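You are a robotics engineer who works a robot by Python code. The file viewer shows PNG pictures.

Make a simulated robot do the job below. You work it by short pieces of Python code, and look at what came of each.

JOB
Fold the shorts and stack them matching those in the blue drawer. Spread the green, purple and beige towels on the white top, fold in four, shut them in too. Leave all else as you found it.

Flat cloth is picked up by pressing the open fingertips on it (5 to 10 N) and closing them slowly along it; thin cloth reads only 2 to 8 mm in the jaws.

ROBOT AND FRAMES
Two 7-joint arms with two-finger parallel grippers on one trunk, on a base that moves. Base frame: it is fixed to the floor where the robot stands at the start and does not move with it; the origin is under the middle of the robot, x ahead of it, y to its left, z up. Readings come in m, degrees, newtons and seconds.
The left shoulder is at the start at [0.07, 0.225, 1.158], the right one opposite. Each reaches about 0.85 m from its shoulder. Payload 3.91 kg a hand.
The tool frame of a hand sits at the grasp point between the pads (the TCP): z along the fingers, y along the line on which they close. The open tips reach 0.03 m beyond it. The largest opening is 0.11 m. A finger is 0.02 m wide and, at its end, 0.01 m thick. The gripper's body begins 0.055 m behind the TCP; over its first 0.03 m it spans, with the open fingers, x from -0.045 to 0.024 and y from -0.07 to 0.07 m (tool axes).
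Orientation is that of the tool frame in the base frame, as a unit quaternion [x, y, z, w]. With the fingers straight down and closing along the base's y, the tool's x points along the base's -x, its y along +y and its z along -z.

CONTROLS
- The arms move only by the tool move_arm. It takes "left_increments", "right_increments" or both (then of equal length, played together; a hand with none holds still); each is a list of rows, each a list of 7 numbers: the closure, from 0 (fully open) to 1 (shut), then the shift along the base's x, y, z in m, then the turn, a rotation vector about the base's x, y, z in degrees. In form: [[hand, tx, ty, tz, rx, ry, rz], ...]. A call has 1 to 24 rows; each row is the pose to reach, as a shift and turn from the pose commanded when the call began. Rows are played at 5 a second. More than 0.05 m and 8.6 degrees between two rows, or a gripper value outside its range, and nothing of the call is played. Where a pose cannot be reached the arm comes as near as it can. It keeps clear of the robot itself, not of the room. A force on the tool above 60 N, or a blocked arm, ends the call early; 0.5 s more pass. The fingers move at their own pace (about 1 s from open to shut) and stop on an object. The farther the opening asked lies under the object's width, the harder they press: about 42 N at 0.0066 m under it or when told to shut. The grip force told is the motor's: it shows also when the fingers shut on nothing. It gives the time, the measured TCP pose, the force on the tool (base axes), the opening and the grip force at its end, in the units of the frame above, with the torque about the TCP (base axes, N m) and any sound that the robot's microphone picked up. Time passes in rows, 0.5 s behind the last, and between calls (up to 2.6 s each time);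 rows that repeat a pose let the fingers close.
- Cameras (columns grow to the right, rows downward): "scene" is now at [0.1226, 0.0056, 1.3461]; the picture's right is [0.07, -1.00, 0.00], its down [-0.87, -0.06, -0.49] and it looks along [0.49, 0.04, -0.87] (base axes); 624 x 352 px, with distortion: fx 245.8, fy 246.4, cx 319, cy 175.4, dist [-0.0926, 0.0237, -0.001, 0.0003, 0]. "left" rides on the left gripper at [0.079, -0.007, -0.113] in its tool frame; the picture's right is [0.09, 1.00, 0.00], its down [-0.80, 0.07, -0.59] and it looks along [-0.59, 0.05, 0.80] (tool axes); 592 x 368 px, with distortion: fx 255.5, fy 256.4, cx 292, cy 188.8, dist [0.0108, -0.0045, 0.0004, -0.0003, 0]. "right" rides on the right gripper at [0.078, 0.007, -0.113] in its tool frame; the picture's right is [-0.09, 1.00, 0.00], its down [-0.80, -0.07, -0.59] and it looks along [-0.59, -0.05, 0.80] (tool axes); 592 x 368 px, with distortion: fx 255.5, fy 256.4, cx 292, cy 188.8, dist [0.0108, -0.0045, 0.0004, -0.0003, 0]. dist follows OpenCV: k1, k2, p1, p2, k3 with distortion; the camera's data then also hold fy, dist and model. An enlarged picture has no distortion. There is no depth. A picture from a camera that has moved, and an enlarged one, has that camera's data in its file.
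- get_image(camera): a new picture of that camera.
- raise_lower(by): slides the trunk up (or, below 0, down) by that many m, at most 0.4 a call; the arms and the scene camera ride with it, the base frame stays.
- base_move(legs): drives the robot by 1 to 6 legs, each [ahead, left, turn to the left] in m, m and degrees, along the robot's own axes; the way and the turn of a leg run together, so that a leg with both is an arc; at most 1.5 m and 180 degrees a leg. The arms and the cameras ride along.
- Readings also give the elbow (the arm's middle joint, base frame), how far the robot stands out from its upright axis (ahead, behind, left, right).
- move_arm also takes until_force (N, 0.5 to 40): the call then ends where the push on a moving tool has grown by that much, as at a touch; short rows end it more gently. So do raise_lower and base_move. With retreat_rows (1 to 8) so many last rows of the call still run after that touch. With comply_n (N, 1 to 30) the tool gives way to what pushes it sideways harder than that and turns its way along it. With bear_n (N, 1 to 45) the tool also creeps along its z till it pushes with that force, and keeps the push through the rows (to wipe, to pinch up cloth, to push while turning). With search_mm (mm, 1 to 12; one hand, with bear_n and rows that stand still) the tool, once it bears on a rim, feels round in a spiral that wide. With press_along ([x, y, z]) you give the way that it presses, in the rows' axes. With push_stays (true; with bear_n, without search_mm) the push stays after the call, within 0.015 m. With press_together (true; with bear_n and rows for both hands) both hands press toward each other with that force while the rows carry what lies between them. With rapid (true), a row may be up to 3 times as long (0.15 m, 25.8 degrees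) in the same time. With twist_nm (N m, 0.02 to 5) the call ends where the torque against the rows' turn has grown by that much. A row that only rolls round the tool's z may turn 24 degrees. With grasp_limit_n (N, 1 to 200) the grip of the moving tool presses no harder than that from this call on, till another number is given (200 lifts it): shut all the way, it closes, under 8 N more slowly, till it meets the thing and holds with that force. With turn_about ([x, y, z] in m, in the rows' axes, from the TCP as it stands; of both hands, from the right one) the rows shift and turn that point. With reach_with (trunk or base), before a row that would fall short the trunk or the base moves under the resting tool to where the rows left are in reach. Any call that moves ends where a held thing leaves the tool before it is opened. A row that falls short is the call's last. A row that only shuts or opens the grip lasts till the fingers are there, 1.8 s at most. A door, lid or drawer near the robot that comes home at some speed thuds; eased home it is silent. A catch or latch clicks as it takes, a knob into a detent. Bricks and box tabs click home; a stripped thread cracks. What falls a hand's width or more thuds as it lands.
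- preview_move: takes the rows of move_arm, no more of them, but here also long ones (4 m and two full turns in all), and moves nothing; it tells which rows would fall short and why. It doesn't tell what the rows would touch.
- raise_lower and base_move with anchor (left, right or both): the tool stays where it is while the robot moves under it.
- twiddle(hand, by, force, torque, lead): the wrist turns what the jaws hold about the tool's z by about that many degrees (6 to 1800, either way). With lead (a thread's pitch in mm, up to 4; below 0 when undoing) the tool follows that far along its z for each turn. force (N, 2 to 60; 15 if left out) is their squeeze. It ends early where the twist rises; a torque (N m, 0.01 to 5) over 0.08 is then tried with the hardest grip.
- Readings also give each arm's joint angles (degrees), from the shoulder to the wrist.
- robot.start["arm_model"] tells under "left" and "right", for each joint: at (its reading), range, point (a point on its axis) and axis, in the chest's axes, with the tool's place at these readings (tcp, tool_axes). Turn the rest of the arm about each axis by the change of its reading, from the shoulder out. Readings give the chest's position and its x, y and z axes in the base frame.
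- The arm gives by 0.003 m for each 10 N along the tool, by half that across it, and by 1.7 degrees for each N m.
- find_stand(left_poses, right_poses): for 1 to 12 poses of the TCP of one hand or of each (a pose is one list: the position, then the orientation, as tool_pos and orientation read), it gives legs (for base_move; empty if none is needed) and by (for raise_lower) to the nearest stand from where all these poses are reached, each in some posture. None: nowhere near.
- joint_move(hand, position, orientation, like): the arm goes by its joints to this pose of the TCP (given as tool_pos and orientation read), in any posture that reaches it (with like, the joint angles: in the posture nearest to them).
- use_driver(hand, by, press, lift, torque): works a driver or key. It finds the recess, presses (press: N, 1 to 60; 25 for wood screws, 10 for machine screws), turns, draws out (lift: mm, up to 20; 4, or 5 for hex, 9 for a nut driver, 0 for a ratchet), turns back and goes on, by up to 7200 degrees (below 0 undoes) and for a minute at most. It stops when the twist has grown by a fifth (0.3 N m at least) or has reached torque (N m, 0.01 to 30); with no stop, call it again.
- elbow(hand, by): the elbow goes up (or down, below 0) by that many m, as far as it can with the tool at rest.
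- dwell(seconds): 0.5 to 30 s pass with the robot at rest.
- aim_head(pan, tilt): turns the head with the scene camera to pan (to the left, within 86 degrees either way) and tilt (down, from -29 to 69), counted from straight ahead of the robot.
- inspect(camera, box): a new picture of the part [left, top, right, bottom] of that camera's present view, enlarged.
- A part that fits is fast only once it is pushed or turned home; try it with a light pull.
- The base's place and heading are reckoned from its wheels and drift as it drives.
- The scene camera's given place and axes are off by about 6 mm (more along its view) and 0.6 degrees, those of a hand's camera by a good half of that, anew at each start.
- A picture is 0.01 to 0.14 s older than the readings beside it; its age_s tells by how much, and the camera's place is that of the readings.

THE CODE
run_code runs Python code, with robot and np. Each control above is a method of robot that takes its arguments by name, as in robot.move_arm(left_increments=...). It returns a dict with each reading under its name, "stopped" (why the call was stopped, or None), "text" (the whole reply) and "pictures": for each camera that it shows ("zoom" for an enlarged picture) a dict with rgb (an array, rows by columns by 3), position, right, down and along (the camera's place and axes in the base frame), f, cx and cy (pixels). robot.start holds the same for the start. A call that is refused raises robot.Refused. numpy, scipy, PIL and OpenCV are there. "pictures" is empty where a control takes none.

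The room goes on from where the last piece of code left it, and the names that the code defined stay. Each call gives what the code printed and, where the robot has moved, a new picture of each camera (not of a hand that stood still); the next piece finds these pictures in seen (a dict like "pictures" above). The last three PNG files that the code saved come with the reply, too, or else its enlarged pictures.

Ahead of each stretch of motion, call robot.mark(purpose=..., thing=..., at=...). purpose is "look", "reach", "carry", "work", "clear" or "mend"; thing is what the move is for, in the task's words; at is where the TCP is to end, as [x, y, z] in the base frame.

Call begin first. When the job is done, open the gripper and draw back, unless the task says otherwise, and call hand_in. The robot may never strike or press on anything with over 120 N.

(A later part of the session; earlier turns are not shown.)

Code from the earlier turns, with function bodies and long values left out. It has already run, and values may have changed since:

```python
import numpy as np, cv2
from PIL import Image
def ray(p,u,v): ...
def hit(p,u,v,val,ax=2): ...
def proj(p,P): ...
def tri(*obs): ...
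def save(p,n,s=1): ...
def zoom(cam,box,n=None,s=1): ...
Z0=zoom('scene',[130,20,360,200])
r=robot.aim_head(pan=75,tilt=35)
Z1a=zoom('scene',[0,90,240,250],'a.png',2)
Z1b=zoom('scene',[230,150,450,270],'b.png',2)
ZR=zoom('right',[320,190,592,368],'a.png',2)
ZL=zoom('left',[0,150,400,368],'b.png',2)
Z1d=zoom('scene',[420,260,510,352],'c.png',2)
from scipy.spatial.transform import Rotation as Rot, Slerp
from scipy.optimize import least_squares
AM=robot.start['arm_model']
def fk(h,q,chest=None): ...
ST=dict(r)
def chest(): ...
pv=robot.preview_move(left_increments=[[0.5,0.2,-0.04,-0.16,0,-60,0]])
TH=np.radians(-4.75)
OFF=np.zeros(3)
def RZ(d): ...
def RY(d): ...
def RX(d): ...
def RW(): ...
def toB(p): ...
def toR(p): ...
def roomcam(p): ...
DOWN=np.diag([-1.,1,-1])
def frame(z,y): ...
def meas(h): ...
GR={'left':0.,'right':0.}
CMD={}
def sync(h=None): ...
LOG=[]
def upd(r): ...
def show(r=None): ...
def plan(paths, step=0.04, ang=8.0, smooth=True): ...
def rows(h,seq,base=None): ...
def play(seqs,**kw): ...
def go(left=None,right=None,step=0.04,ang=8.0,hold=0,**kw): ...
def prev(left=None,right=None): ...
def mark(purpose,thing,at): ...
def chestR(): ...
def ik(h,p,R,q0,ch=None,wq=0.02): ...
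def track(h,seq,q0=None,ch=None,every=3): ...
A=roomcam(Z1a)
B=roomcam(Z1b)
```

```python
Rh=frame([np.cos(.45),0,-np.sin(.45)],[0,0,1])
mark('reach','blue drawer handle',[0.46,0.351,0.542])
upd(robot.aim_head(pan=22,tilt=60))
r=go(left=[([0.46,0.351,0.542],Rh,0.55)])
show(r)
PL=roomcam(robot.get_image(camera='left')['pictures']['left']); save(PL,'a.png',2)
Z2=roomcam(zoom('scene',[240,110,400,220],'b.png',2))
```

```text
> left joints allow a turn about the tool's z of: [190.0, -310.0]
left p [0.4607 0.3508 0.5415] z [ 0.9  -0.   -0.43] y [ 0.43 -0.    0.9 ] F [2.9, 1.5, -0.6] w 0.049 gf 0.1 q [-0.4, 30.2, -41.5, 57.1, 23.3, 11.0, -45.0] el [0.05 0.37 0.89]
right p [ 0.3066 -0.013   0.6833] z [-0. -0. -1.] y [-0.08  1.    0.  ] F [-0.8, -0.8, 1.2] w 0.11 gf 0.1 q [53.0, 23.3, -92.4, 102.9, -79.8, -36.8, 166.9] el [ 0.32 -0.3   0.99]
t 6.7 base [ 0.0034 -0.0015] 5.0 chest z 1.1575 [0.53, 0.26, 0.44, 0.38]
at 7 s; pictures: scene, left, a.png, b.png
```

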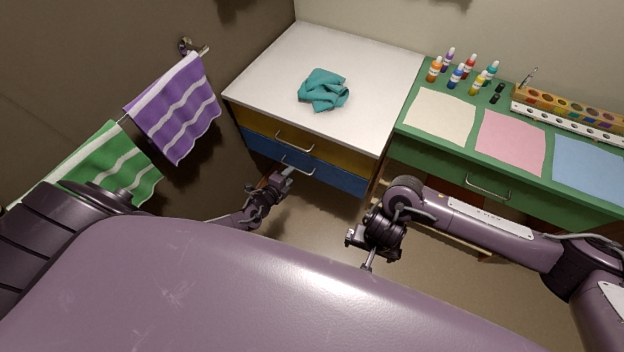

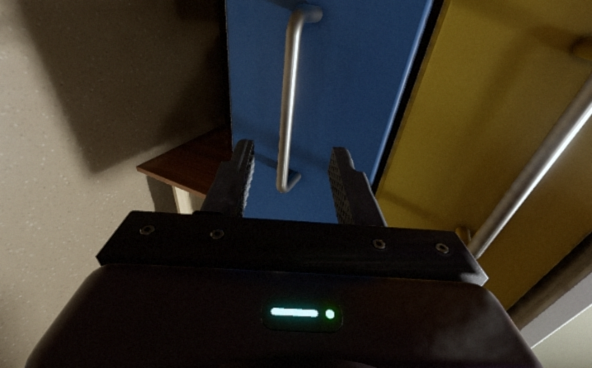

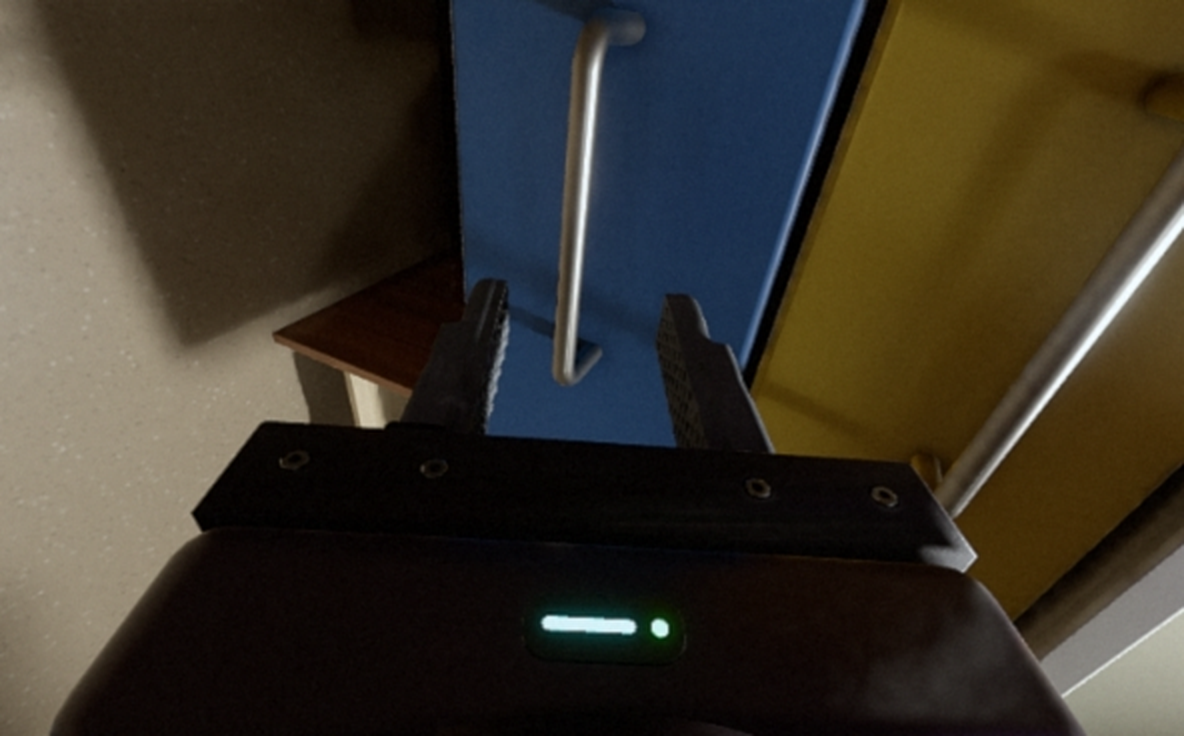

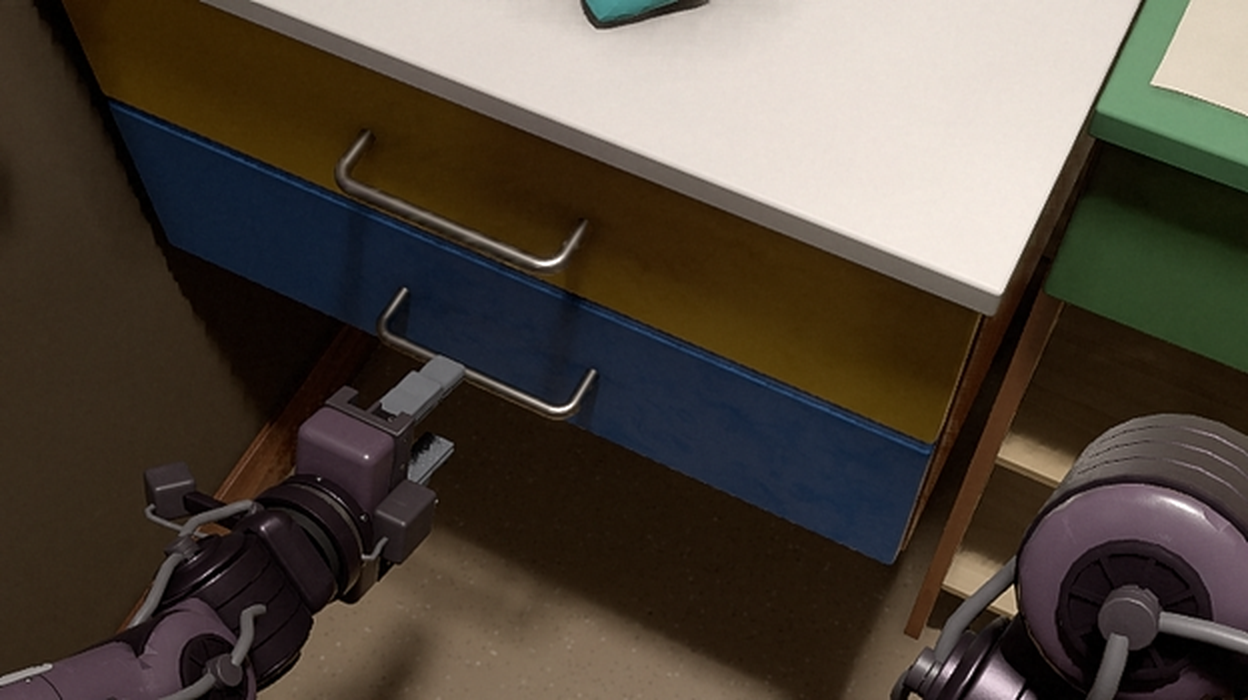

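```python
RZR=roomcam(ZR)
print('L base',tri((PL,630/2,27/2),(Z2,405/2,291/2),(RZR,1018/2,245/2)))
print('L bend',tri((PL,593/2,36/2),(Z2,380/2,330/2),(RZR,1068/2,186/2)))
print('R base',tri((PL,594/2,352/2),(Z2,594/2,372/2)))
print('R bend',tri((PL,566/2,378/2),(Z2,562/2,415/2)))
print('yR base',tri((PL,925/2,465/2),(Z2,586/2,222/2)))
o,d=ray(PL,578/2,200/2); print(o,d)
```

```text
L base (array([0.5654, 0.4235, 0.507 ]), [0.00371358760947795, 0.003399609171578409, 0.003928316542722514])
L bend (array([0.531 , 0.4213, 0.5082]), [0.0035072951890600937, 0.0033862166345145304, 0.003424234316727945])
R base (array([0.5684, 0.2821, 0.5046]), [0.002366051778847338, 0.0023660517788474914])
R bend (array([0.5325, 0.2867, 0.5049]), [0.0008141902723842803, 0.0008141902723843181])
yR base (array([0.5671, 0.283 , 0.6631]), [0.002669786658364682, 0.0026697866583645395])
[0.3566 0.4295 0.5846] [ 0.8659 -0.2997 -0.4005]
at 7 s; pictures: none, as the robot has not moved
```

```python
HB=np.array([0.520,0.352,0.5105])
mark('reach','blue drawer handle',HB)
r=go(left=[(HB,Rh,0.65)],step=0.025)
r=go(left=[(None,None,1.0)]); show(r)
if 0.004<ST['left_grip_width']<0.02:
    mark('work','blue drawer',HB-[0.27,0,0])
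    r=go(left=[(HB-[0.02,0,0],None,1),(HB-[0.24,0,0],None,1),(HB-[0.27,0,0],None,1)],step=[0.01,0.025,0.012]); show(r)
```

```text
> left joints allow a turn about the tool's z of: [160.0, -300.0]
left p [0.5197 0.3521 0.5079] z [ 0.9  -0.01 -0.43] y [ 0.43 -0.    0.9 ] F [1.9, 1.0, 0.2] w 0.0096 gf 41.8 q [16.5, 16.4, -41.3, 25.3, 18.4, 23.3, -45.9] el [0.14 0.31 0.88]
right p [ 0.3066 -0.013   0.6832] z [-0. -0. -1.] y [-0.08  1.    0.  ] F [0.0, -0.6, 3.0] w 0.11 gf 0.0 q [53.0, 23.4, -92.4, 103.0, -79.8, -36.9, 167.0] el [ 0.32 -0.3   0.99]
t 9.1 base [ 0.0034 -0.0015] 5.0 chest z 1.1574 [0.58, 0.26, 0.42, 0.38]
  > left joints allow a turn about the tool's z of: [160.0, -340.0]
left p [0.2512 0.3551 0.5081] z [ 0.9   0.   -0.44] y [ 0.44 -0.    0.9 ] F [7.3, 7.7, -7.7] w 0.0096 gf 42.3 q [-24.5, 31.4, -39.1, 60.2, 39.2, 25.0, -42.4] el [-0.06  0.37  0.91]
right p [ 0.3066 -0.0126  0.6833] z [-0. -0. -1.] y [-0.08  1.   -0.  ] F [-0.1, -0.3, 2.7] w 0.11 gf 0.2 q [53.0, 23.5, -92.4, 102.9, -79.7, -36.8, 166.7] el [ 0.32 -0.3   0.99]
t 12.2 base [ 0.0034 -0.0015] 5.0 chest z 1.1574 [0.41, 0.26, 0.45, 0.38]
at 12 s; pictures: scene, left
```

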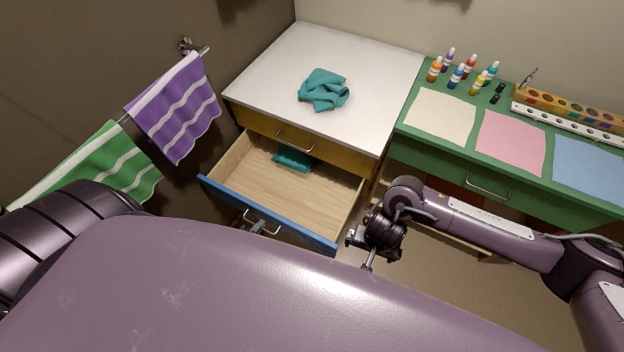

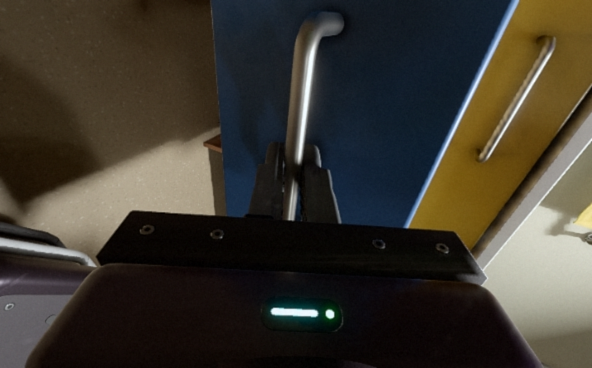

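```python
Z3=roomcam(zoom('scene',[190,110,380,260],'a.png',2))
Z3b=roomcam(zoom('scene',[255,130,335,185],'b.png',2))
PR=roomcam(robot.get_image(camera='right')['pictures']['right']); save(PR,'c.png',2)
```

```text
at 12 s; pictures: a.png, b.png, c.png
```

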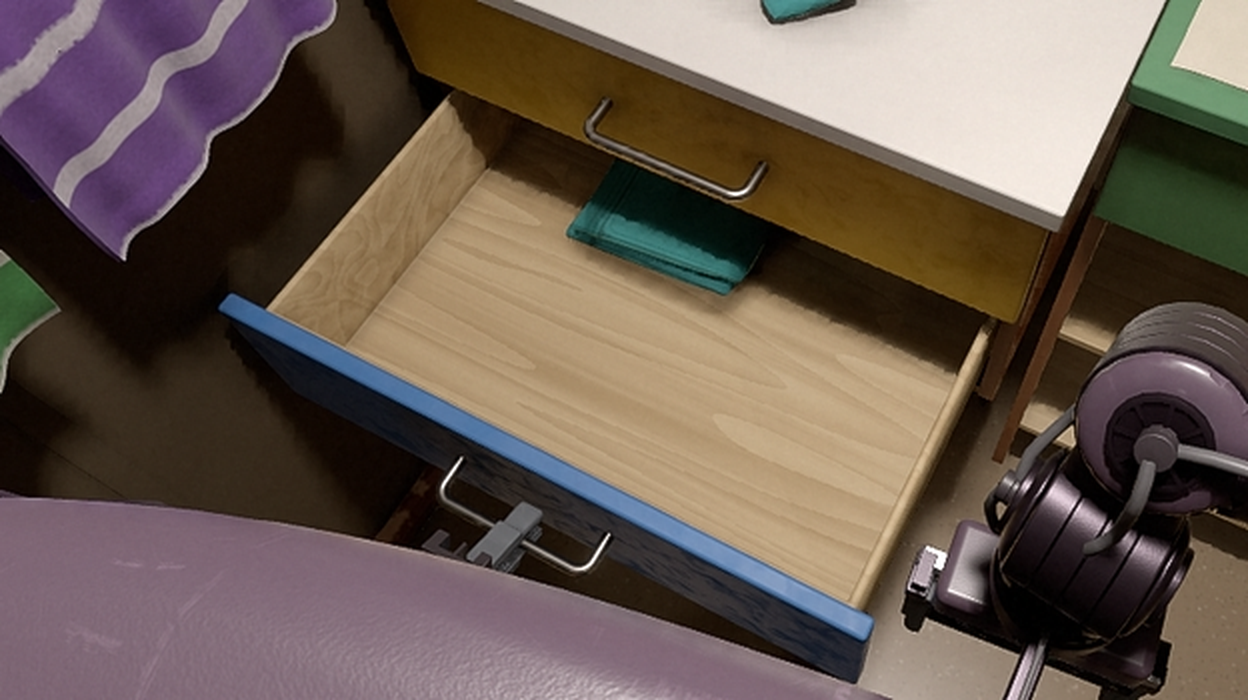

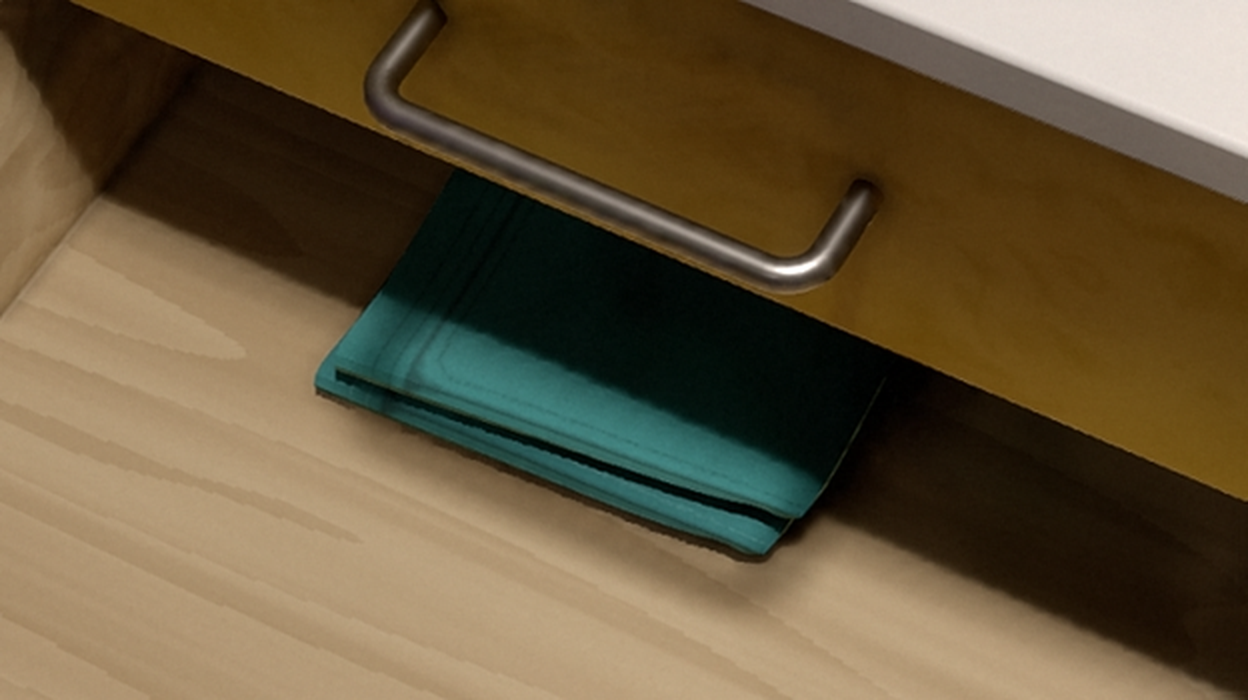

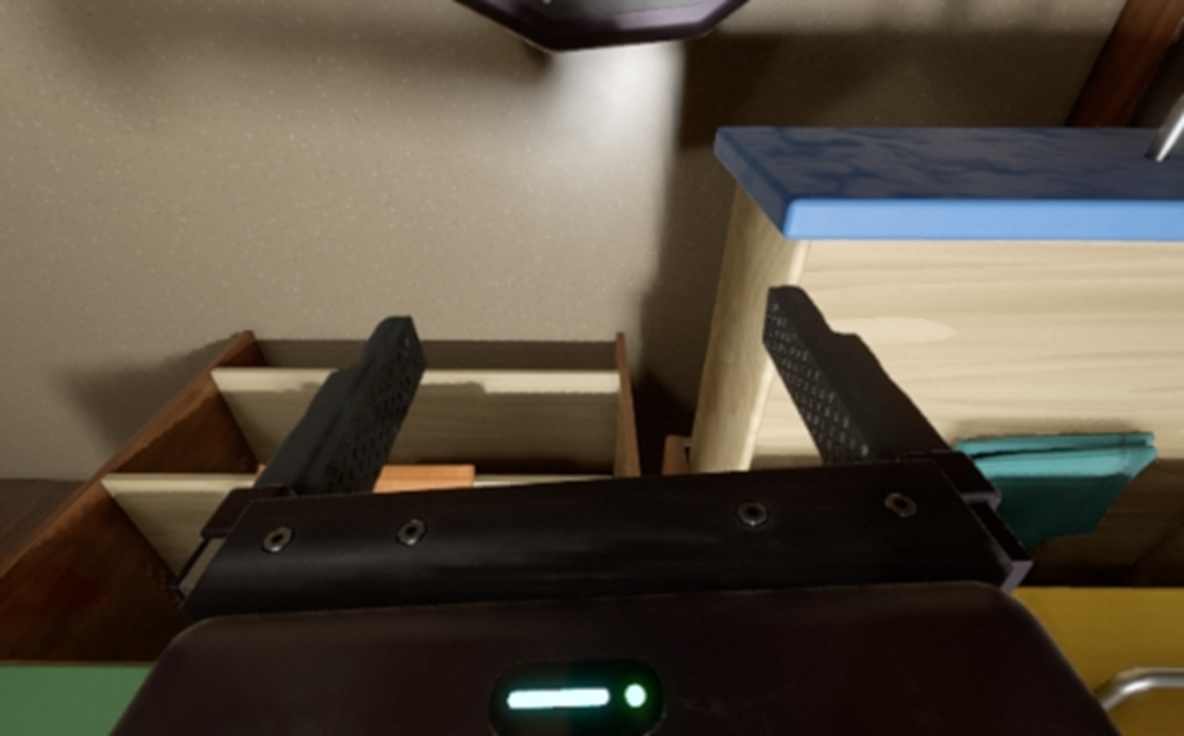

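```python
ZR2=roomcam(zoom('right',[460,200,592,290],'a.png',2))
print(tri((Z3b,316/2,385/2),(PR,1153/2,434/2)))
print(tri((Z3b,765/2,553/2),(PR,958/2,443/2)))
print('front top R',tri((Z3,866/2,628/2),(PR,790/2,200/2)))
for z in (0.44,0.45): print([hit(Z3,u/2,v/2,z) for u,v in [(347,345),(490,165),(567,235),(727,294)]])
prev(left=[([0.12,0.355,0.508],None,1)])
```

```text
(array([0.5434, 0.4912, 0.4567]), [0.0020337086524289645, 0.0020337086524292])
(array([0.5541, 0.3228, 0.4568]), [0.002147263128305043, 0.002147263128304969])
front top R (array([0.3023, 0.0745, 0.5748]), [0.005181079921182205, 0.005181079921182217])
[array([0.3593, 0.6137, 0.44  ]), array([0.5901, 0.6135, 0.44  ]), array([0.5534, 0.4983, 0.44  ]), array([0.5651, 0.3276, 0.44  ])]
[array([0.3566, 0.6074, 0.45  ]), array([0.5848, 0.6072, 0.45  ]), array([0.5485, 0.4933, 0.45  ]), array([0.5601, 0.3244, 0.45  ])]
every row is in reach
at 12 s; pictures: scene, a.png
```

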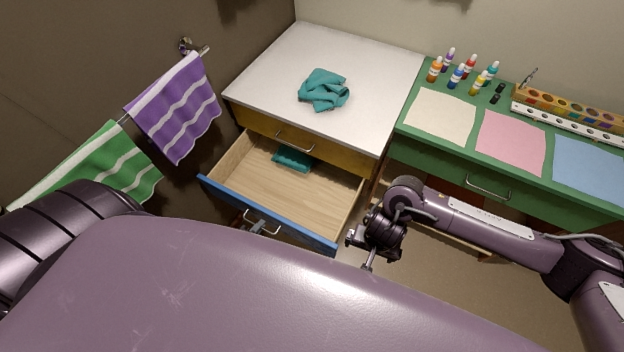

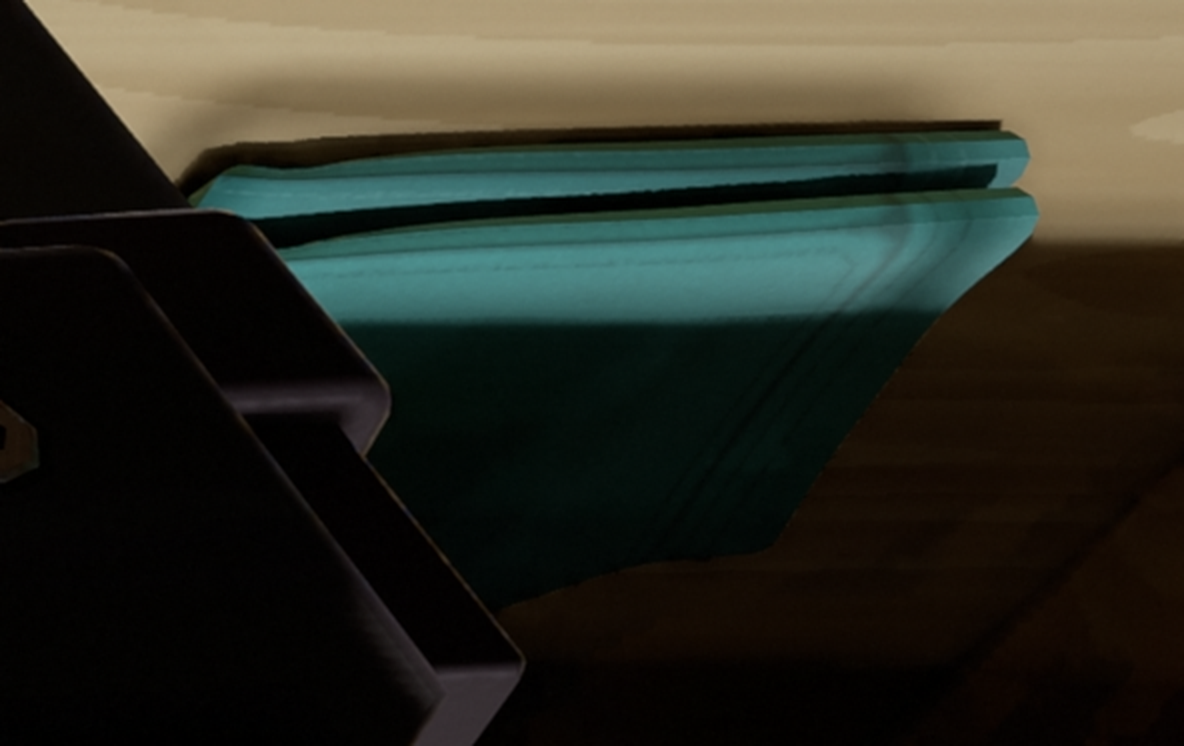

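```python
def basepose():
    b=ST['robot x, y, heading']; p=toR([b[0],b[1],0]); return p[0],p[1],b[2]-np.degrees(TH)
def leg_to(X,Y,H=None,frm=None):
    x,y,h=frm or basepose(); H=h if H is None else H
    d=RZ(-h)@np.array([X-x,Y-y,0]); a=np.radians(H-h)
    if abs(a)>1e-6:
        V=np.array([[np.sin(a)/a,-(1-np.cos(a))/a],[(1-np.cos(a))/a,np.sin(a)/a]]); d[:2]=np.linalg.solve(V,d[:2])
    return [float(d[0]),float(d[1]),float(H-h)]
def drive(*poses,**kw):
    f=basepose(); legs=[]
    for p in poses:
        legs.append(leg_to(*p,frm=f)); f=(p[0],p[1],f[2] if len(p)<3 or p[2] is None else p[2])
    r=upd(robot.base_move(legs=legs,**kw)); sync(); return r
x,y,h=basepose()
mark('work','blue drawer',[0.09,0.355,0.508])
r=drive((x-0.16,y,h),until_force=12); show(r)
Z4=roomcam(zoom('scene',[210,70,370,190],'a.png',2))
```

```text
left p [0.0933 0.3561 0.5081] z [ 0.9   0.   -0.44] y [ 0.44 -0.    0.9 ] F [6.1, 9.3, -5.5] w 0.0096 gf 41.6 q [-24.5, 31.4, -39.1, 60.1, 39.2, 25.0, -42.4] el [-0.21  0.37  0.91]
right p [ 0.1481 -0.0121  0.6831] z [-0. -0. -1.] y [-0.08  1.   -0.  ] F [1.5, 0.7, 2.1] w 0.11 gf 0.1 q [53.0, 23.5, -92.3, 102.9, -79.7, -36.8, 166.6] el [ 0.16 -0.3   0.99]
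t 15.9 base [-0.1584  0.0019] 4.4 chest z 1.1575 [0.41, 0.26, 0.45, 0.38]
at 16 s; pictures: scene, right, left, a.png
```

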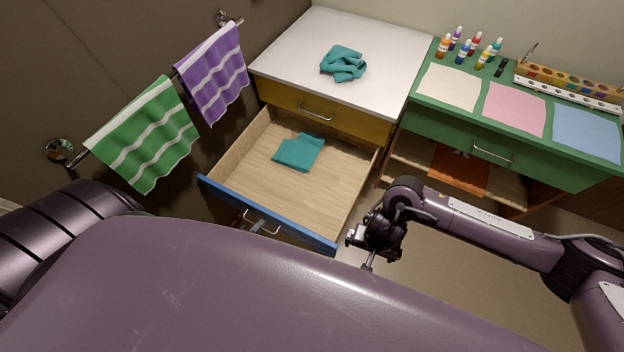

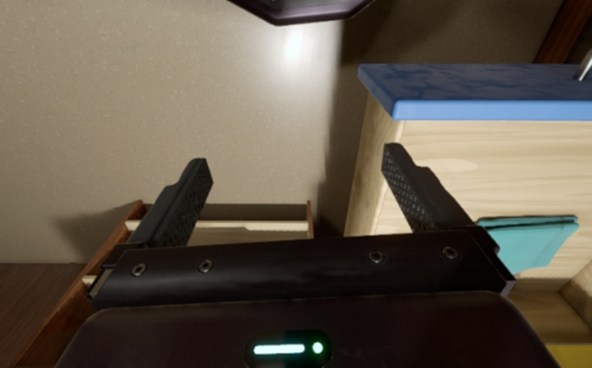

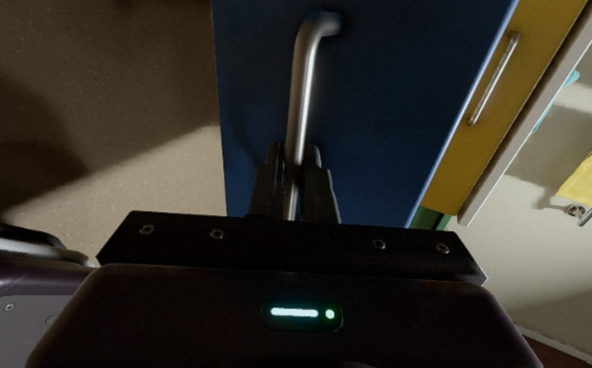

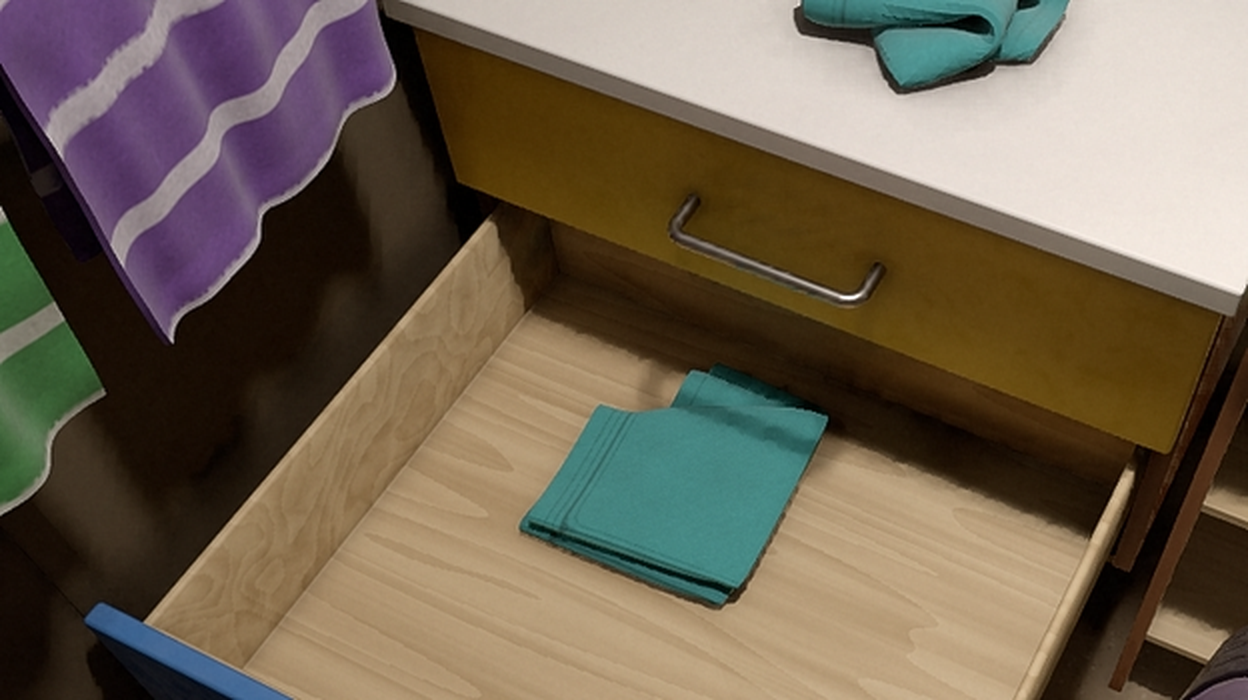

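```python
def ortho(p,z,X0,X1,Y0,Y1,ppm=2000,grid=0.05,name=None,gamma=1.0):
    # up = +X (away), left = +Y
    H=int((X1-X0)*ppm);Wd=int((Y1-Y0)*ppm)
    xs=X1-(np.arange(H)+.5)/ppm; ys=Y1-(np.arange(Wd)+.5)/ppm
    XX,YY=np.meshgrid(xs,ys,indexing='ij'); P=np.stack([XX,YY,np.full_like(XX,z)],-1).reshape(-1,3)
    uv=proj(p,P).reshape(H,Wd,2).astype(np.float32)
    im=cv2.remap(np.ascontiguousarray(p['rgb']),uv[...,0],uv[...,1],cv2.INTER_CUBIC)
    if gamma!=1: im=(255*(im/255.)**gamma).astype(np.uint8)
    if grid:
        ov=im.copy()
        for x in np.arange(np.ceil(X0/grid)*grid,X1,grid):
            v=int((X1-x)*ppm); cv2.line(ov,(0,v),(Wd,v),(255,255,0),1)
        for y in np.arange(np.ceil(Y0/grid)*grid,Y1,grid):
            u=int((Y1-y)*ppm); cv2.line(ov,(u,0),(u,H),(255,255,0),1)
        im=cv2.addWeighted(im,0.7,ov,0.3,0)
        for x in np.arange(np.ceil(X0/grid)*grid,X1,grid): cv2.putText(im,'%.2f'%x,(2,int((X1-x)*ppm)-2),0,0.45,(255,0,0),1,cv2.LINE_AA)
        for y in np.arange(np.ceil(Y0/grid)*grid,Y1,grid): cv2.putText(im,'%.2f'%y,(int((Y1-y)*ppm)+2,12),0,0.45,(255,0,0),1,cv2.LINE_AA)
    if name: Image.fromarray(im).save(name)
    return im
Z4b=roomcam(zoom('scene',[262,125,338,178],'a.png',2))
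ZR4=roomcam(zoom('right',[470,200,592,300],'b.png',2))
_=ortho(Z4b,0.465,0.35,0.62,0.28,0.53,3000,name='c.png',gamma=0.8)
S4=roomcam(robot.get_image(camera='scene')['pictures']['scene'])
Z4t=roomcam(zoom('scene',[30,0,260,210]))
Z4top=roomcam(zoom('scene',[240,0,440,125]))
Z4sh=roomcam(zoom('scene',[305,35,385,90]))
```

```text
at 16 s; pictures: a.png, b.png, c.png
```

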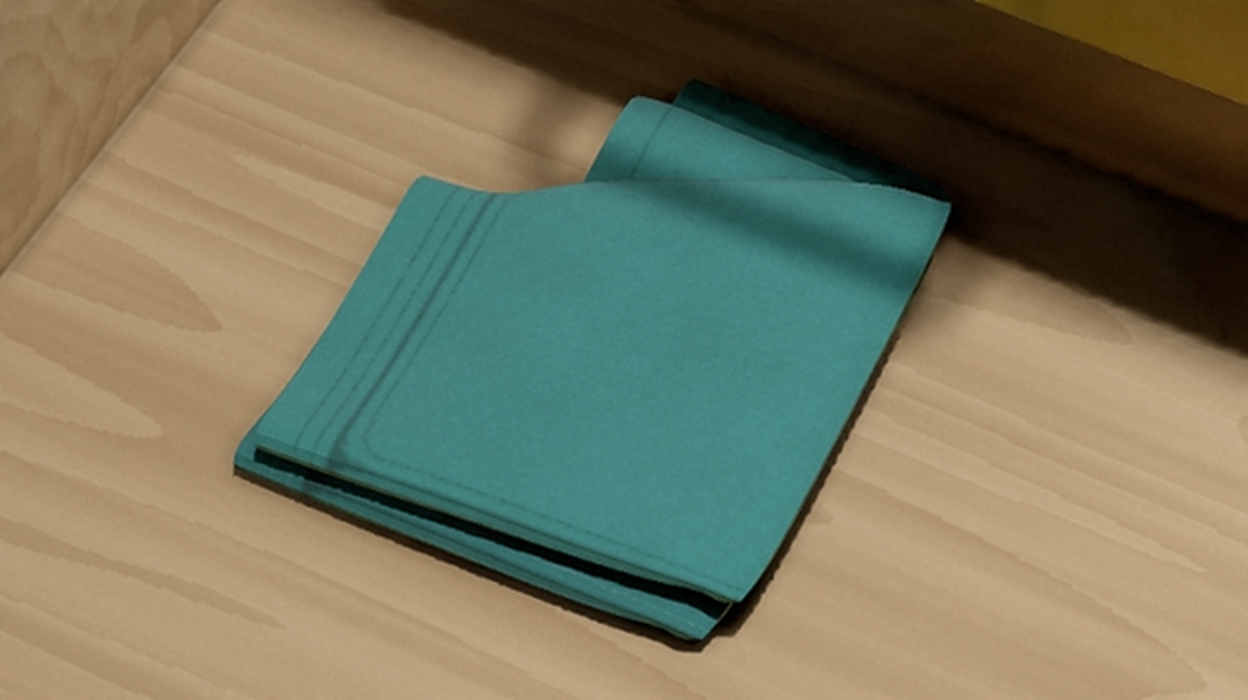

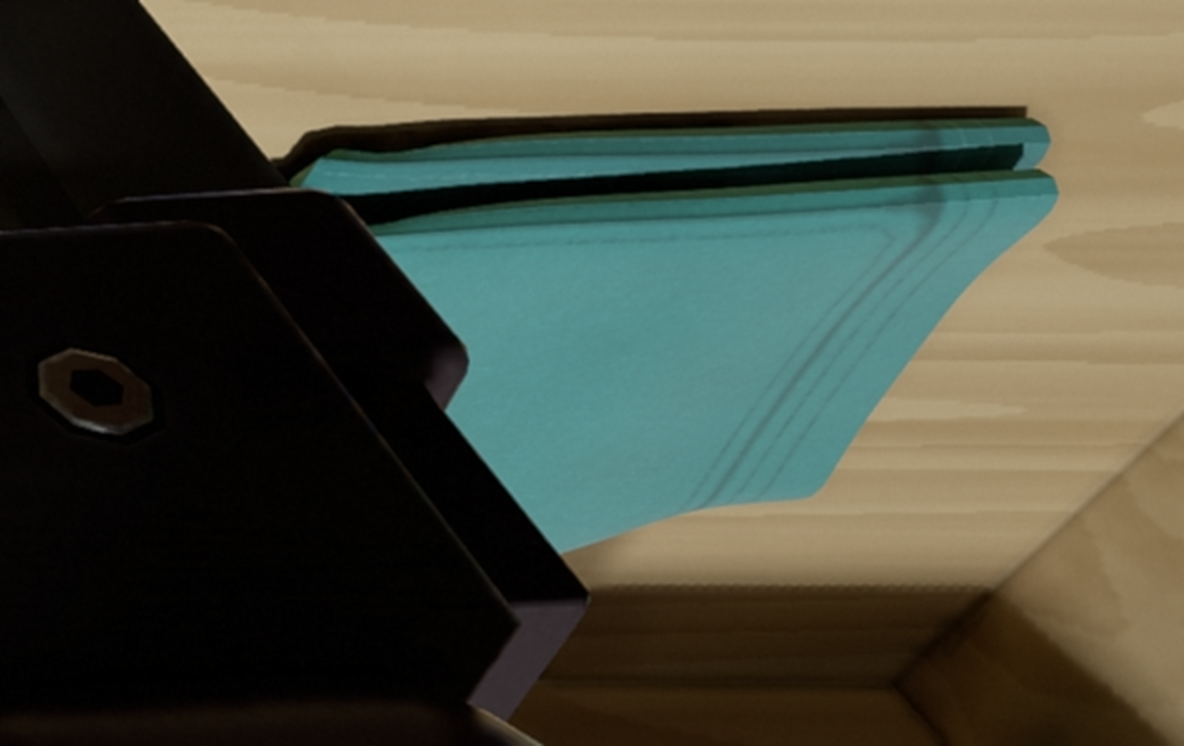

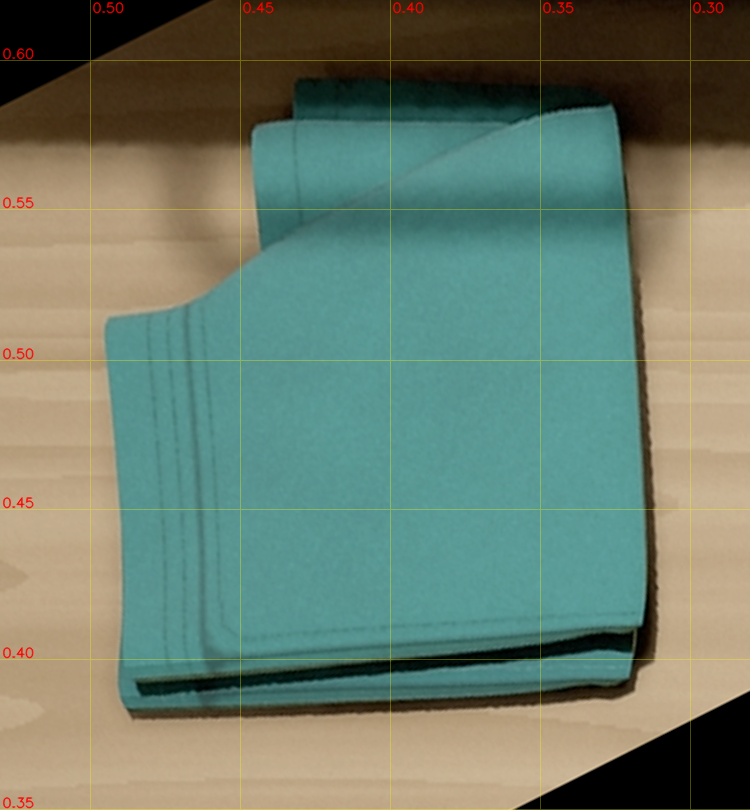

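```python
PILE_VIEW=dict(Z4b=Z4b,ZR4=ZR4,handX=meas('left')[0][0])
print(tri((Z4b,255/2,440/2),(ZR4,1048/2,180/2)),tri((Z4b,236/2,462/2),(ZR4,1040/2,128/2)),tri((Z4b,418/2,177/2),(ZR4,815/2,496/2)))
x,y,h=basepose()
mark('work','blue drawer',HB)
r=drive((x+0.20,y,h)); show(r)
p,R=meas('left')
r=go(left=[([0.49,0.353,0.508],None,1),([0.508,0.3525,0.508],None,1)],step=[0.025,0.01]); show(r)
r=go(left=[([0.526,0.352,0.508],None,1)],step=0.005,until_force=10); show(r)
```

```text
(array([0.3909, 0.4849, 0.4691]), [0.001874616422509472, 0.001874616422509585]) (array([0.3874, 0.4929, 0.4553]), [0.0020315151968742676, 0.002031515196874369]) (array([0.5043, 0.4913, 0.4736]), [0.0030530139020498053, 0.003053013902049774])
left p [0.2898 0.3534 0.5081] z [ 0.9   0.   -0.44] y [0.44 0.   0.9 ] F [2.0, -3.6, -0.6] w 0.0096 gf 42.0 q [-24.4, 31.3, -39.2, 60.1, 39.0, 24.9, -42.5] el [-0.02  0.37  0.91]
right p [ 0.3445 -0.012   0.6835] z [-0. -0. -1.] y [-0.08  1.   -0.  ] F [1.5, -1.1, 2.5] w 0.11 gf 0.0 q [53.1, 23.3, -92.4, 102.8, -79.8, -36.8, 166.8] el [ 0.36 -0.3   0.99]
t 23.4 base [0.0381 0.0036] 4.6 chest z 1.1574 [0.41, 0.26, 0.45, 0.38]
  > left joints allow a turn about the tool's z of: [200.0, -360.0]
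left p [0.5093 0.3509 0.508 ] z [ 0.9  -0.   -0.44] y [ 0.44 -0.    0.9 ] F [0.9, -0.5, -0.8] w 0.0096 gf 42.1 q [5.7, 22.5, -40.6, 41.0, 21.6, 18.9, -46.0] el [0.12 0.34 0.88]
right p [ 0.3452 -0.012   0.6831] z [-0. -0. -1.] y [-0.08  1.   -0.  ] F [1.8, -0.4, 3.4] w 0.11 gf 0.1 q [53.0, 23.4, -92.4, 102.9, -79.8, -36.8, 166.8] el [ 0.36 -0.3   0.99]
t 25.8 base [0.038  0.0037] 4.6 chest z 1.1574 [0.53, 0.26, 0.42, 0.38]
STOPPED: stopped in row 4 (left hand): the force on the tool changed by as much as was asked; the commanded pose now lies on the row's line, as far along as the tool got
  > left joints allow a turn about the tool's z of: [210.0, -360.0]
  > heard: click
  > stopped in row 4 (left hand): the force on the tool changed by as much as was asked; the commanded pose now lies on the row's line, as far along as the tool got
left p [0.519  0.3508 0.508 ] z [ 0.9  -0.   -0.44] y [ 0.44 -0.    0.9 ] F [-2.4, -1.0, -0.5] w 0.0096 gf 42.8 q [7.5, 21.6, -40.7, 38.8, 20.7, 19.1, -46.1] el [0.13 0.33 0.88]
right p [ 0.3449 -0.0122  0.6833] z [-0. -0. -1.] y [-0.08  1.   -0.  ] F [3.3, -1.5, 3.3] w 0.11 gf 0.0 q [53.0, 23.3, -92.4, 102.8, -79.8, -36.8, 166.8] el [ 0.36 -0.3   0.99]
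t 27.3 base [0.0381 0.0037] 4.6 chest z 1.1575 [0.54, 0.26, 0.42, 0.38]
at 27 s; pictures: scene, right, left
```

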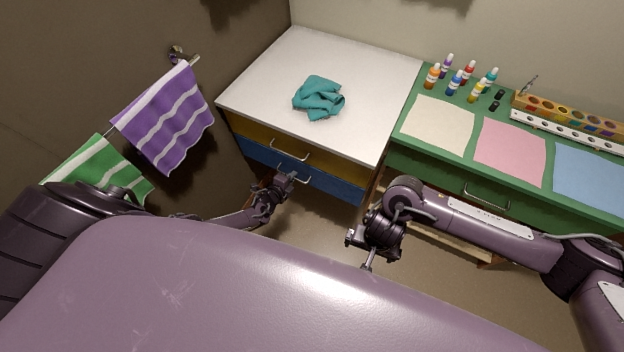

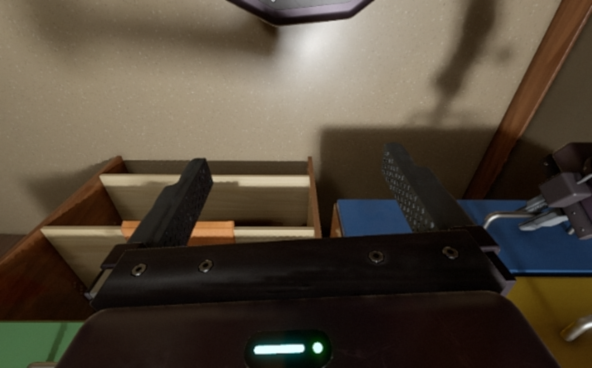

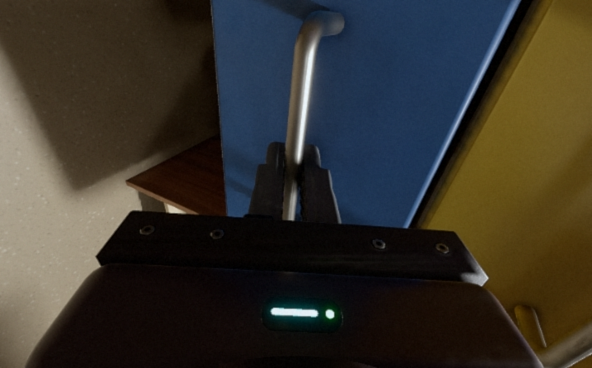

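```python
Z5sh=roomcam(zoom('scene',[280,68,360,128],'a.png',2))
S5=roomcam(robot.get_image(camera='scene')['pictures']['scene'])
def chest_at(X,Y,H,z=1.1575): return np.array([X,Y,z]),RZ(H)
def family(h,p,R,ch,n=25,seed=0):
    rg=np.array(AM[h]['range']); rs=np.random.RandomState(seed); out=[]
    for i in range(n):
        q0=rg[:,0]+rs.rand(7)*(rg[:,1]-rg[:,0]); q,e,ea,P=ik(h,np.array(p),R,q0,ch,0.002)
        if e<1 and ea<0.5: out.append((q,P))
    return out
ch=chest_at(0.29,0.12,8)
for h,p in (('right',[0.76,0.2,0.79]),('left',[0.76,0.48,0.79])):
    print(h)
    f=family(h,p,DOWN,ch,30); f.sort(key=lambda a:a[1][3][1])
    for q,P in f: print(q.round(0),P[3].round(2))
```

```text
right
[ 76.   7. -90.  73. -84. -12. 163.] [ 0.68 -0.07  1.09]
[  85.    6. -104.   76.  -75.   -1.  168.] [ 0.69 -0.07  1.13]
[  30.   -4.  -50.   81.   58. -114.   -1.] [ 0.54 -0.04  0.91]
[  26.   -5.  -45.   83.   46. -112.    7.] [ 0.53 -0.04  0.9 ]
[  22.   -6.  -38.   86.   27. -109.   20.] [ 0.51 -0.03  0.89]
[  21.   -7.  -36.   86.   22. -109.   24.] [ 0.5  -0.03  0.89]
[ 107.   -5. -135.   83.  -45.   22. -172.] [ 0.67 -0.02  1.23]
[ 107.   -5. -135.   83.  -45.   22. -172.] [ 0.67 -0.02  1.23]
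[  18.  -11.  -28.   87.   -0. -108.   39.] [ 0.49 -0.02  0.89]
[  18.  -11.  -28.   87.   -1. -108.   39.] [ 0.49 -0.01  0.89]
[  18.  -21.  -11.   83.  -46. -112.   70.] [0.48 0.03 0.9 ]
[  19.  -23.   -7.   81.  -55. -114.   76.] [0.48 0.04 0.9 ]
left
[ 104.  -23.  133.   87.   53.   14. -162.] [0.61 0.29 1.21]
[  25.   -9.   30.   87.  -54. -115.   18.] [0.47 0.33 0.9 ]
[  25.   -9.   30.   87.  -54. -115.   18.] [0.47 0.33 0.9 ]
[  25.   -9.   30.   87.  -54. -115.   18.] [0.47 0.33 0.9 ]
[  20.   -4.   19.   91.  -29. -111.    2.] [0.45 0.35 0.88]
[  17.    1.   11.   92.   -8. -110.  -11.] [0.43 0.37 0.88]
[  17.    6.    3.   92.   13. -110.  -25.] [0.43 0.4  0.88]
[  17.    7.    1.   92.   19. -110.  -29.] [0.43 0.4  0.88]
[  19.   12.   -7.   90.   38. -112.  -41.] [0.43 0.43 0.89]
[  90.   47. -110.   83.  -70.    2.  119.] [0.51 0.59 1.15]
[  86.   48. -105.   83.  -73.   -0.  117.] [0.51 0.59 1.14]
[ 74.  48. -86.  80. -81.  -9. 113.] [0.5  0.59 1.1 ]
[ 81.  48. -96.  82. -76.  -4. 115.] [0.51 0.59 1.12]
at 27 s; pictures: a.png
```

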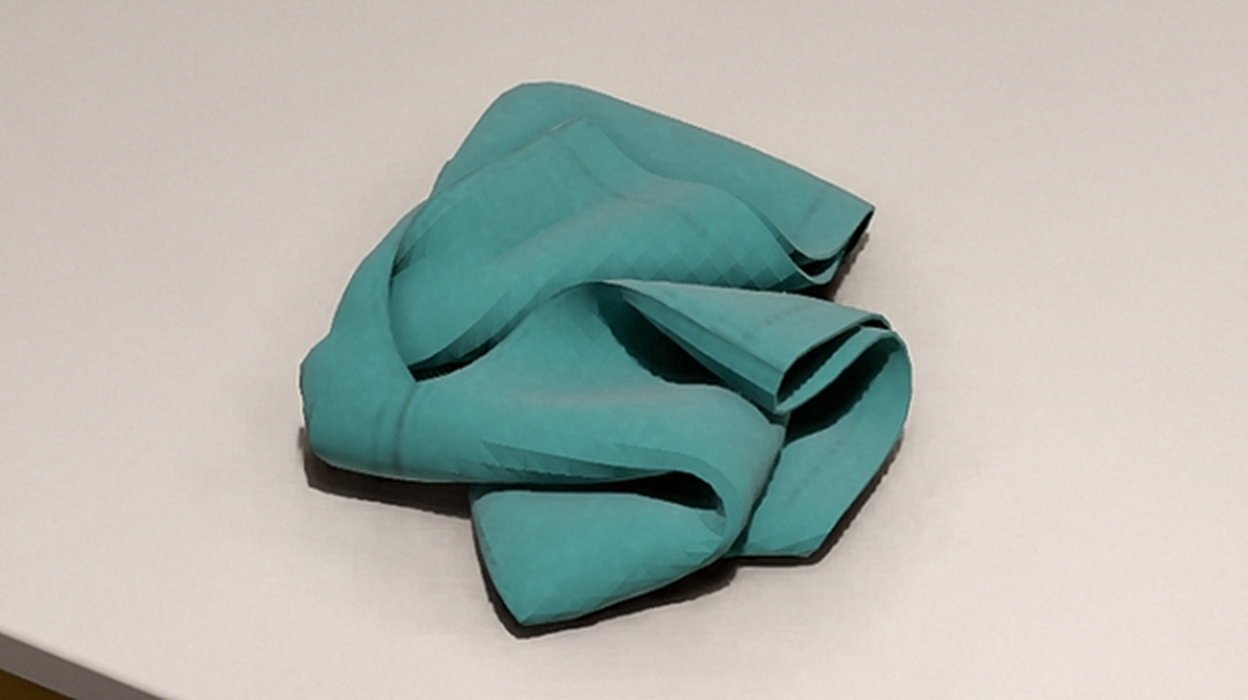

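```python
def TD(yaw=0,tilt=0,roll=0): return RZ(yaw)@RY(-tilt)@RX(roll)@DOWN
mark('clear','blue drawer handle',[0.34,0.33,0.80])
r=go(left=[(None,None,0.62)])
r=go(left=[([0.455,0.351,0.538],None,0.55),([0.38,0.34,0.66],None,0.5),([0.34,0.33,0.80],TD(0,20),0.5)][:1]+[([0.34,0.33,0.80],TD(0,20),0.4)],step=[0.03,0.045]); show(r)
mark('reach','shorts',[0.34,0.33,0.93])
r=upd(robot.raise_lower(by=0.13)); sync()
pR=np.array([0.37,-0.06,0.95]); RR=TD(15,20)
q,e,ea,P=ik('right',pR,RR,[-12,0,-15,108,0,-90,20]); print(q,e,ea,P[3])
try:
    r=upd(robot.joint_move(hand='right',position=list(map(float,toB(pR))),orientation=list(map(float,Rot.from_matrix(RW()@RR).as_quat())),like=list(map(float,q)))); sync(); show(r)
except robot.Refused as ex: print('refused',ex)
```

```text
> left joints allow a turn about the tool's z of: [280.0, -70.0]
left p [0.3393 0.3311 0.8011] z [ 0.34  0.   -0.94] y [0. 1. 0.] F [3.0, 0.9, -0.4] w 0.0665 gf 0.0 q [-28.8, 49.8, 18.4, 135.6, -82.8, -42.7, 104.3] el [-0.    0.46  0.98]
right p [ 0.345  -0.0119  0.6833] z [-0. -0. -1.] y [-0.08  1.   -0.  ] F [2.3, -1.3, 4.7] w 0.11 gf 0.0 q [53.1, 23.4, -92.3, 102.9, -79.9, -36.8, 166.9] el [ 0.36 -0.3   0.99]
t 33.3 base [0.038  0.0037] 4.6 chest z 1.157 [0.41, 0.26, 0.54, 0.38]
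[-16.9167  21.2217 -31.2218 138.2471  -7.6823 -94.7166  34.8831] 0.006092514486256264 0.00449834692900802 [ 0.0689 -0.3202  1.0118]
left p [0.34   0.3313 0.9304] z [ 0.34  0.   -0.94] y [0. 1. 0.] F [0.8, -0.4, 1.1] w 0.0665 gf 0.1 q [-28.3, 49.9, 18.0, 135.2, -82.7, -42.6, 104.2] el [-0.    0.46  1.11]
right p [ 0.37   -0.0596  0.9497] z [ 0.33  0.08 -0.94] y [-0.26  0.97 -0.  ] F [1.6, 0.1, 2.4] w 0.11 gf 0.1 q [-16.5, 21.7, -31.8, 138.4, -7.8, -95.0, 35.6] el [ 0.07 -0.32  1.01]
t 39.3 base [0.038  0.0037] 4.6 chest z 1.2871 [0.36, 0.26, 0.54, 0.4]
at 39 s; pictures: scene, right, left
```

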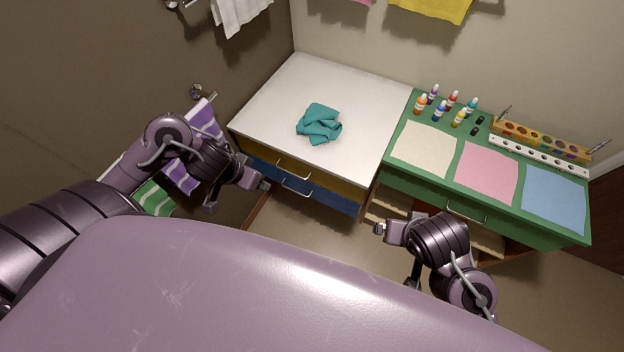

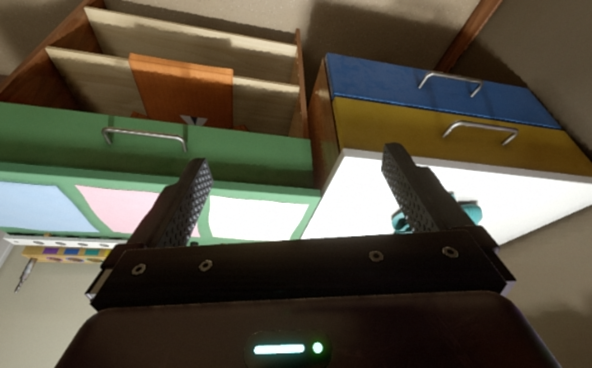

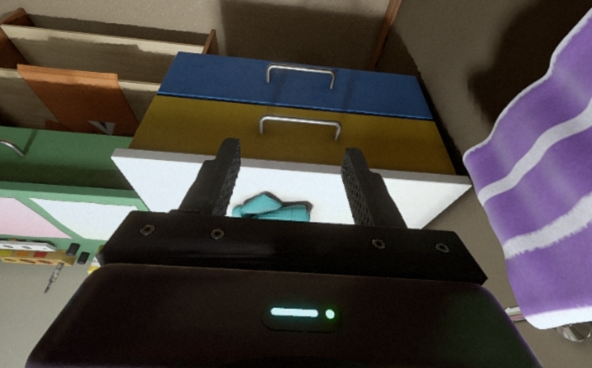

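```python
PL5=roomcam(robot.get_image(camera='left')['pictures']['left']); PR5=roomcam(robot.get_image(camera='right')['pictures']['right']); S6=roomcam(robot.get_image(camera='scene')['pictures']['scene'])
print('FR',tri((PL5,112,156),(PR5,343,153),(S6,383,165)))
print('FL',tri((PL5,470,183),(S6,227,125)))
ch=chestR()
for p,R in (([0.34,0.331,0.93],TD(0,20)),([0.42,0.30,0.95],TD(-10,20))):
    f=family('left',p,R,ch,25); f.sort(key=lambda a:a[1][3][1]); print(p)
    for q,P in f: print(q.round(0),P[3].round(2),P[4].round(2))
```

```text
FR (array([0.5984, 0.0535, 0.7496]), [0.027024140949169793, 0.03592543337248836, 0.056181112017583475])
FL (array([0.5739, 0.662 , 0.7397]), [6.666254340069256e-05, 6.666254340075607e-05])
[0.34, 0.331, 0.93]
[-24. -23.  20. 139.  12. -91. -47.] [0.   0.11 1.02] [0.23 0.28 1.09]
[-24. -23.  20. 139.  12. -91. -47.] [0.   0.11 1.02] [0.23 0.28 1.09]
[-24. -23.  20. 139.  12. -91. -47.] [0.   0.11 1.02] [0.23 0.28 1.09]
[112. -23. 140. 137.  52. -32. 163.] [0.36 0.15 1.38] [0.29 0.34 1.18]
[112. -23. 140. 137.  52. -32. 163.] [0.36 0.15 1.38] [0.29 0.34 1.18]
[-25. -13.  12. 138.  37. -92. -58.] [-0.01  0.16  1.01] [0.24 0.27 1.09]
[116. -17. 145. 137.  46. -30. 161.] [0.36 0.18 1.4 ] [0.29 0.34 1.18]
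[-25.  -7.   8. 137.  48. -93. -64.] [-0.02  0.19  1.01] [0.25 0.26 1.09]
[118. -14. 147. 138.  43. -30. 159.] [0.36 0.19 1.41] [0.29 0.34 1.18]
[118. -14. 147. 138.  43. -30. 159.] [0.36 0.19 1.41] [0.29 0.34 1.18]
[-27.  48.  18. 134. -84. -43. 103.] [-0.    0.45  1.1 ] [0.27 0.38 1.16]
[  74.   94. -104.  137.  -49.  -31.  116.] [0.06 0.53 1.28] [0.27 0.37 1.17]
[ 22.  94. -54. 137. -46. -30. 117.] [0.07 0.53 1.3 ] [0.27 0.36 1.18]
[0.42, 0.3, 0.95]
[ -7. -23.  25. 129. -23. -99. -23.] [0.08 0.12 1.01] [0.29 0.29 1.09]
[ -7. -23.  25. 129. -23. -99. -23.] [0.08 0.12 1.01] [0.29 0.29 1.09]
[-12. -12.  13. 130.   8. -98. -38.] [0.05 0.17 1.  ] [0.3  0.27 1.1 ]
[-12.  -5.   7. 129.  25. -99. -47.] [0.05 0.2  0.99] [0.3  0.27 1.1 ]
[-12.  -5.   6. 129.  25. -99. -47.] [0.05 0.2  0.99] [0.3  0.27 1.1 ]
[-12.  -3.   5. 129.  31. -99. -50.] [0.05 0.21 0.99] [0.31 0.26 1.1 ]
[ -11.    2.    1.  128.   41. -100.  -55.] [0.05 0.24 0.99] [0.31 0.26 1.1 ]
[  -9.   12.   -7.  127.   63. -104.  -64.] [0.06 0.29 0.99] [0.32 0.25 1.1 ]
[ 29.  73. -43. 126. -69. -28. 113.] [0.13 0.52 1.21] [0.35 0.35 1.2 ]
[-66. 108.  43. 128. -49. -20. 122.] [0.17 0.52 1.32] [0.35 0.33 1.2 ]
[  83.   77. -103.  127.  -57.  -23.  118.] [0.15 0.53 1.27] [0.35 0.34 1.2 ]
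at 39 s; pictures: none, as the robot has not moved
```

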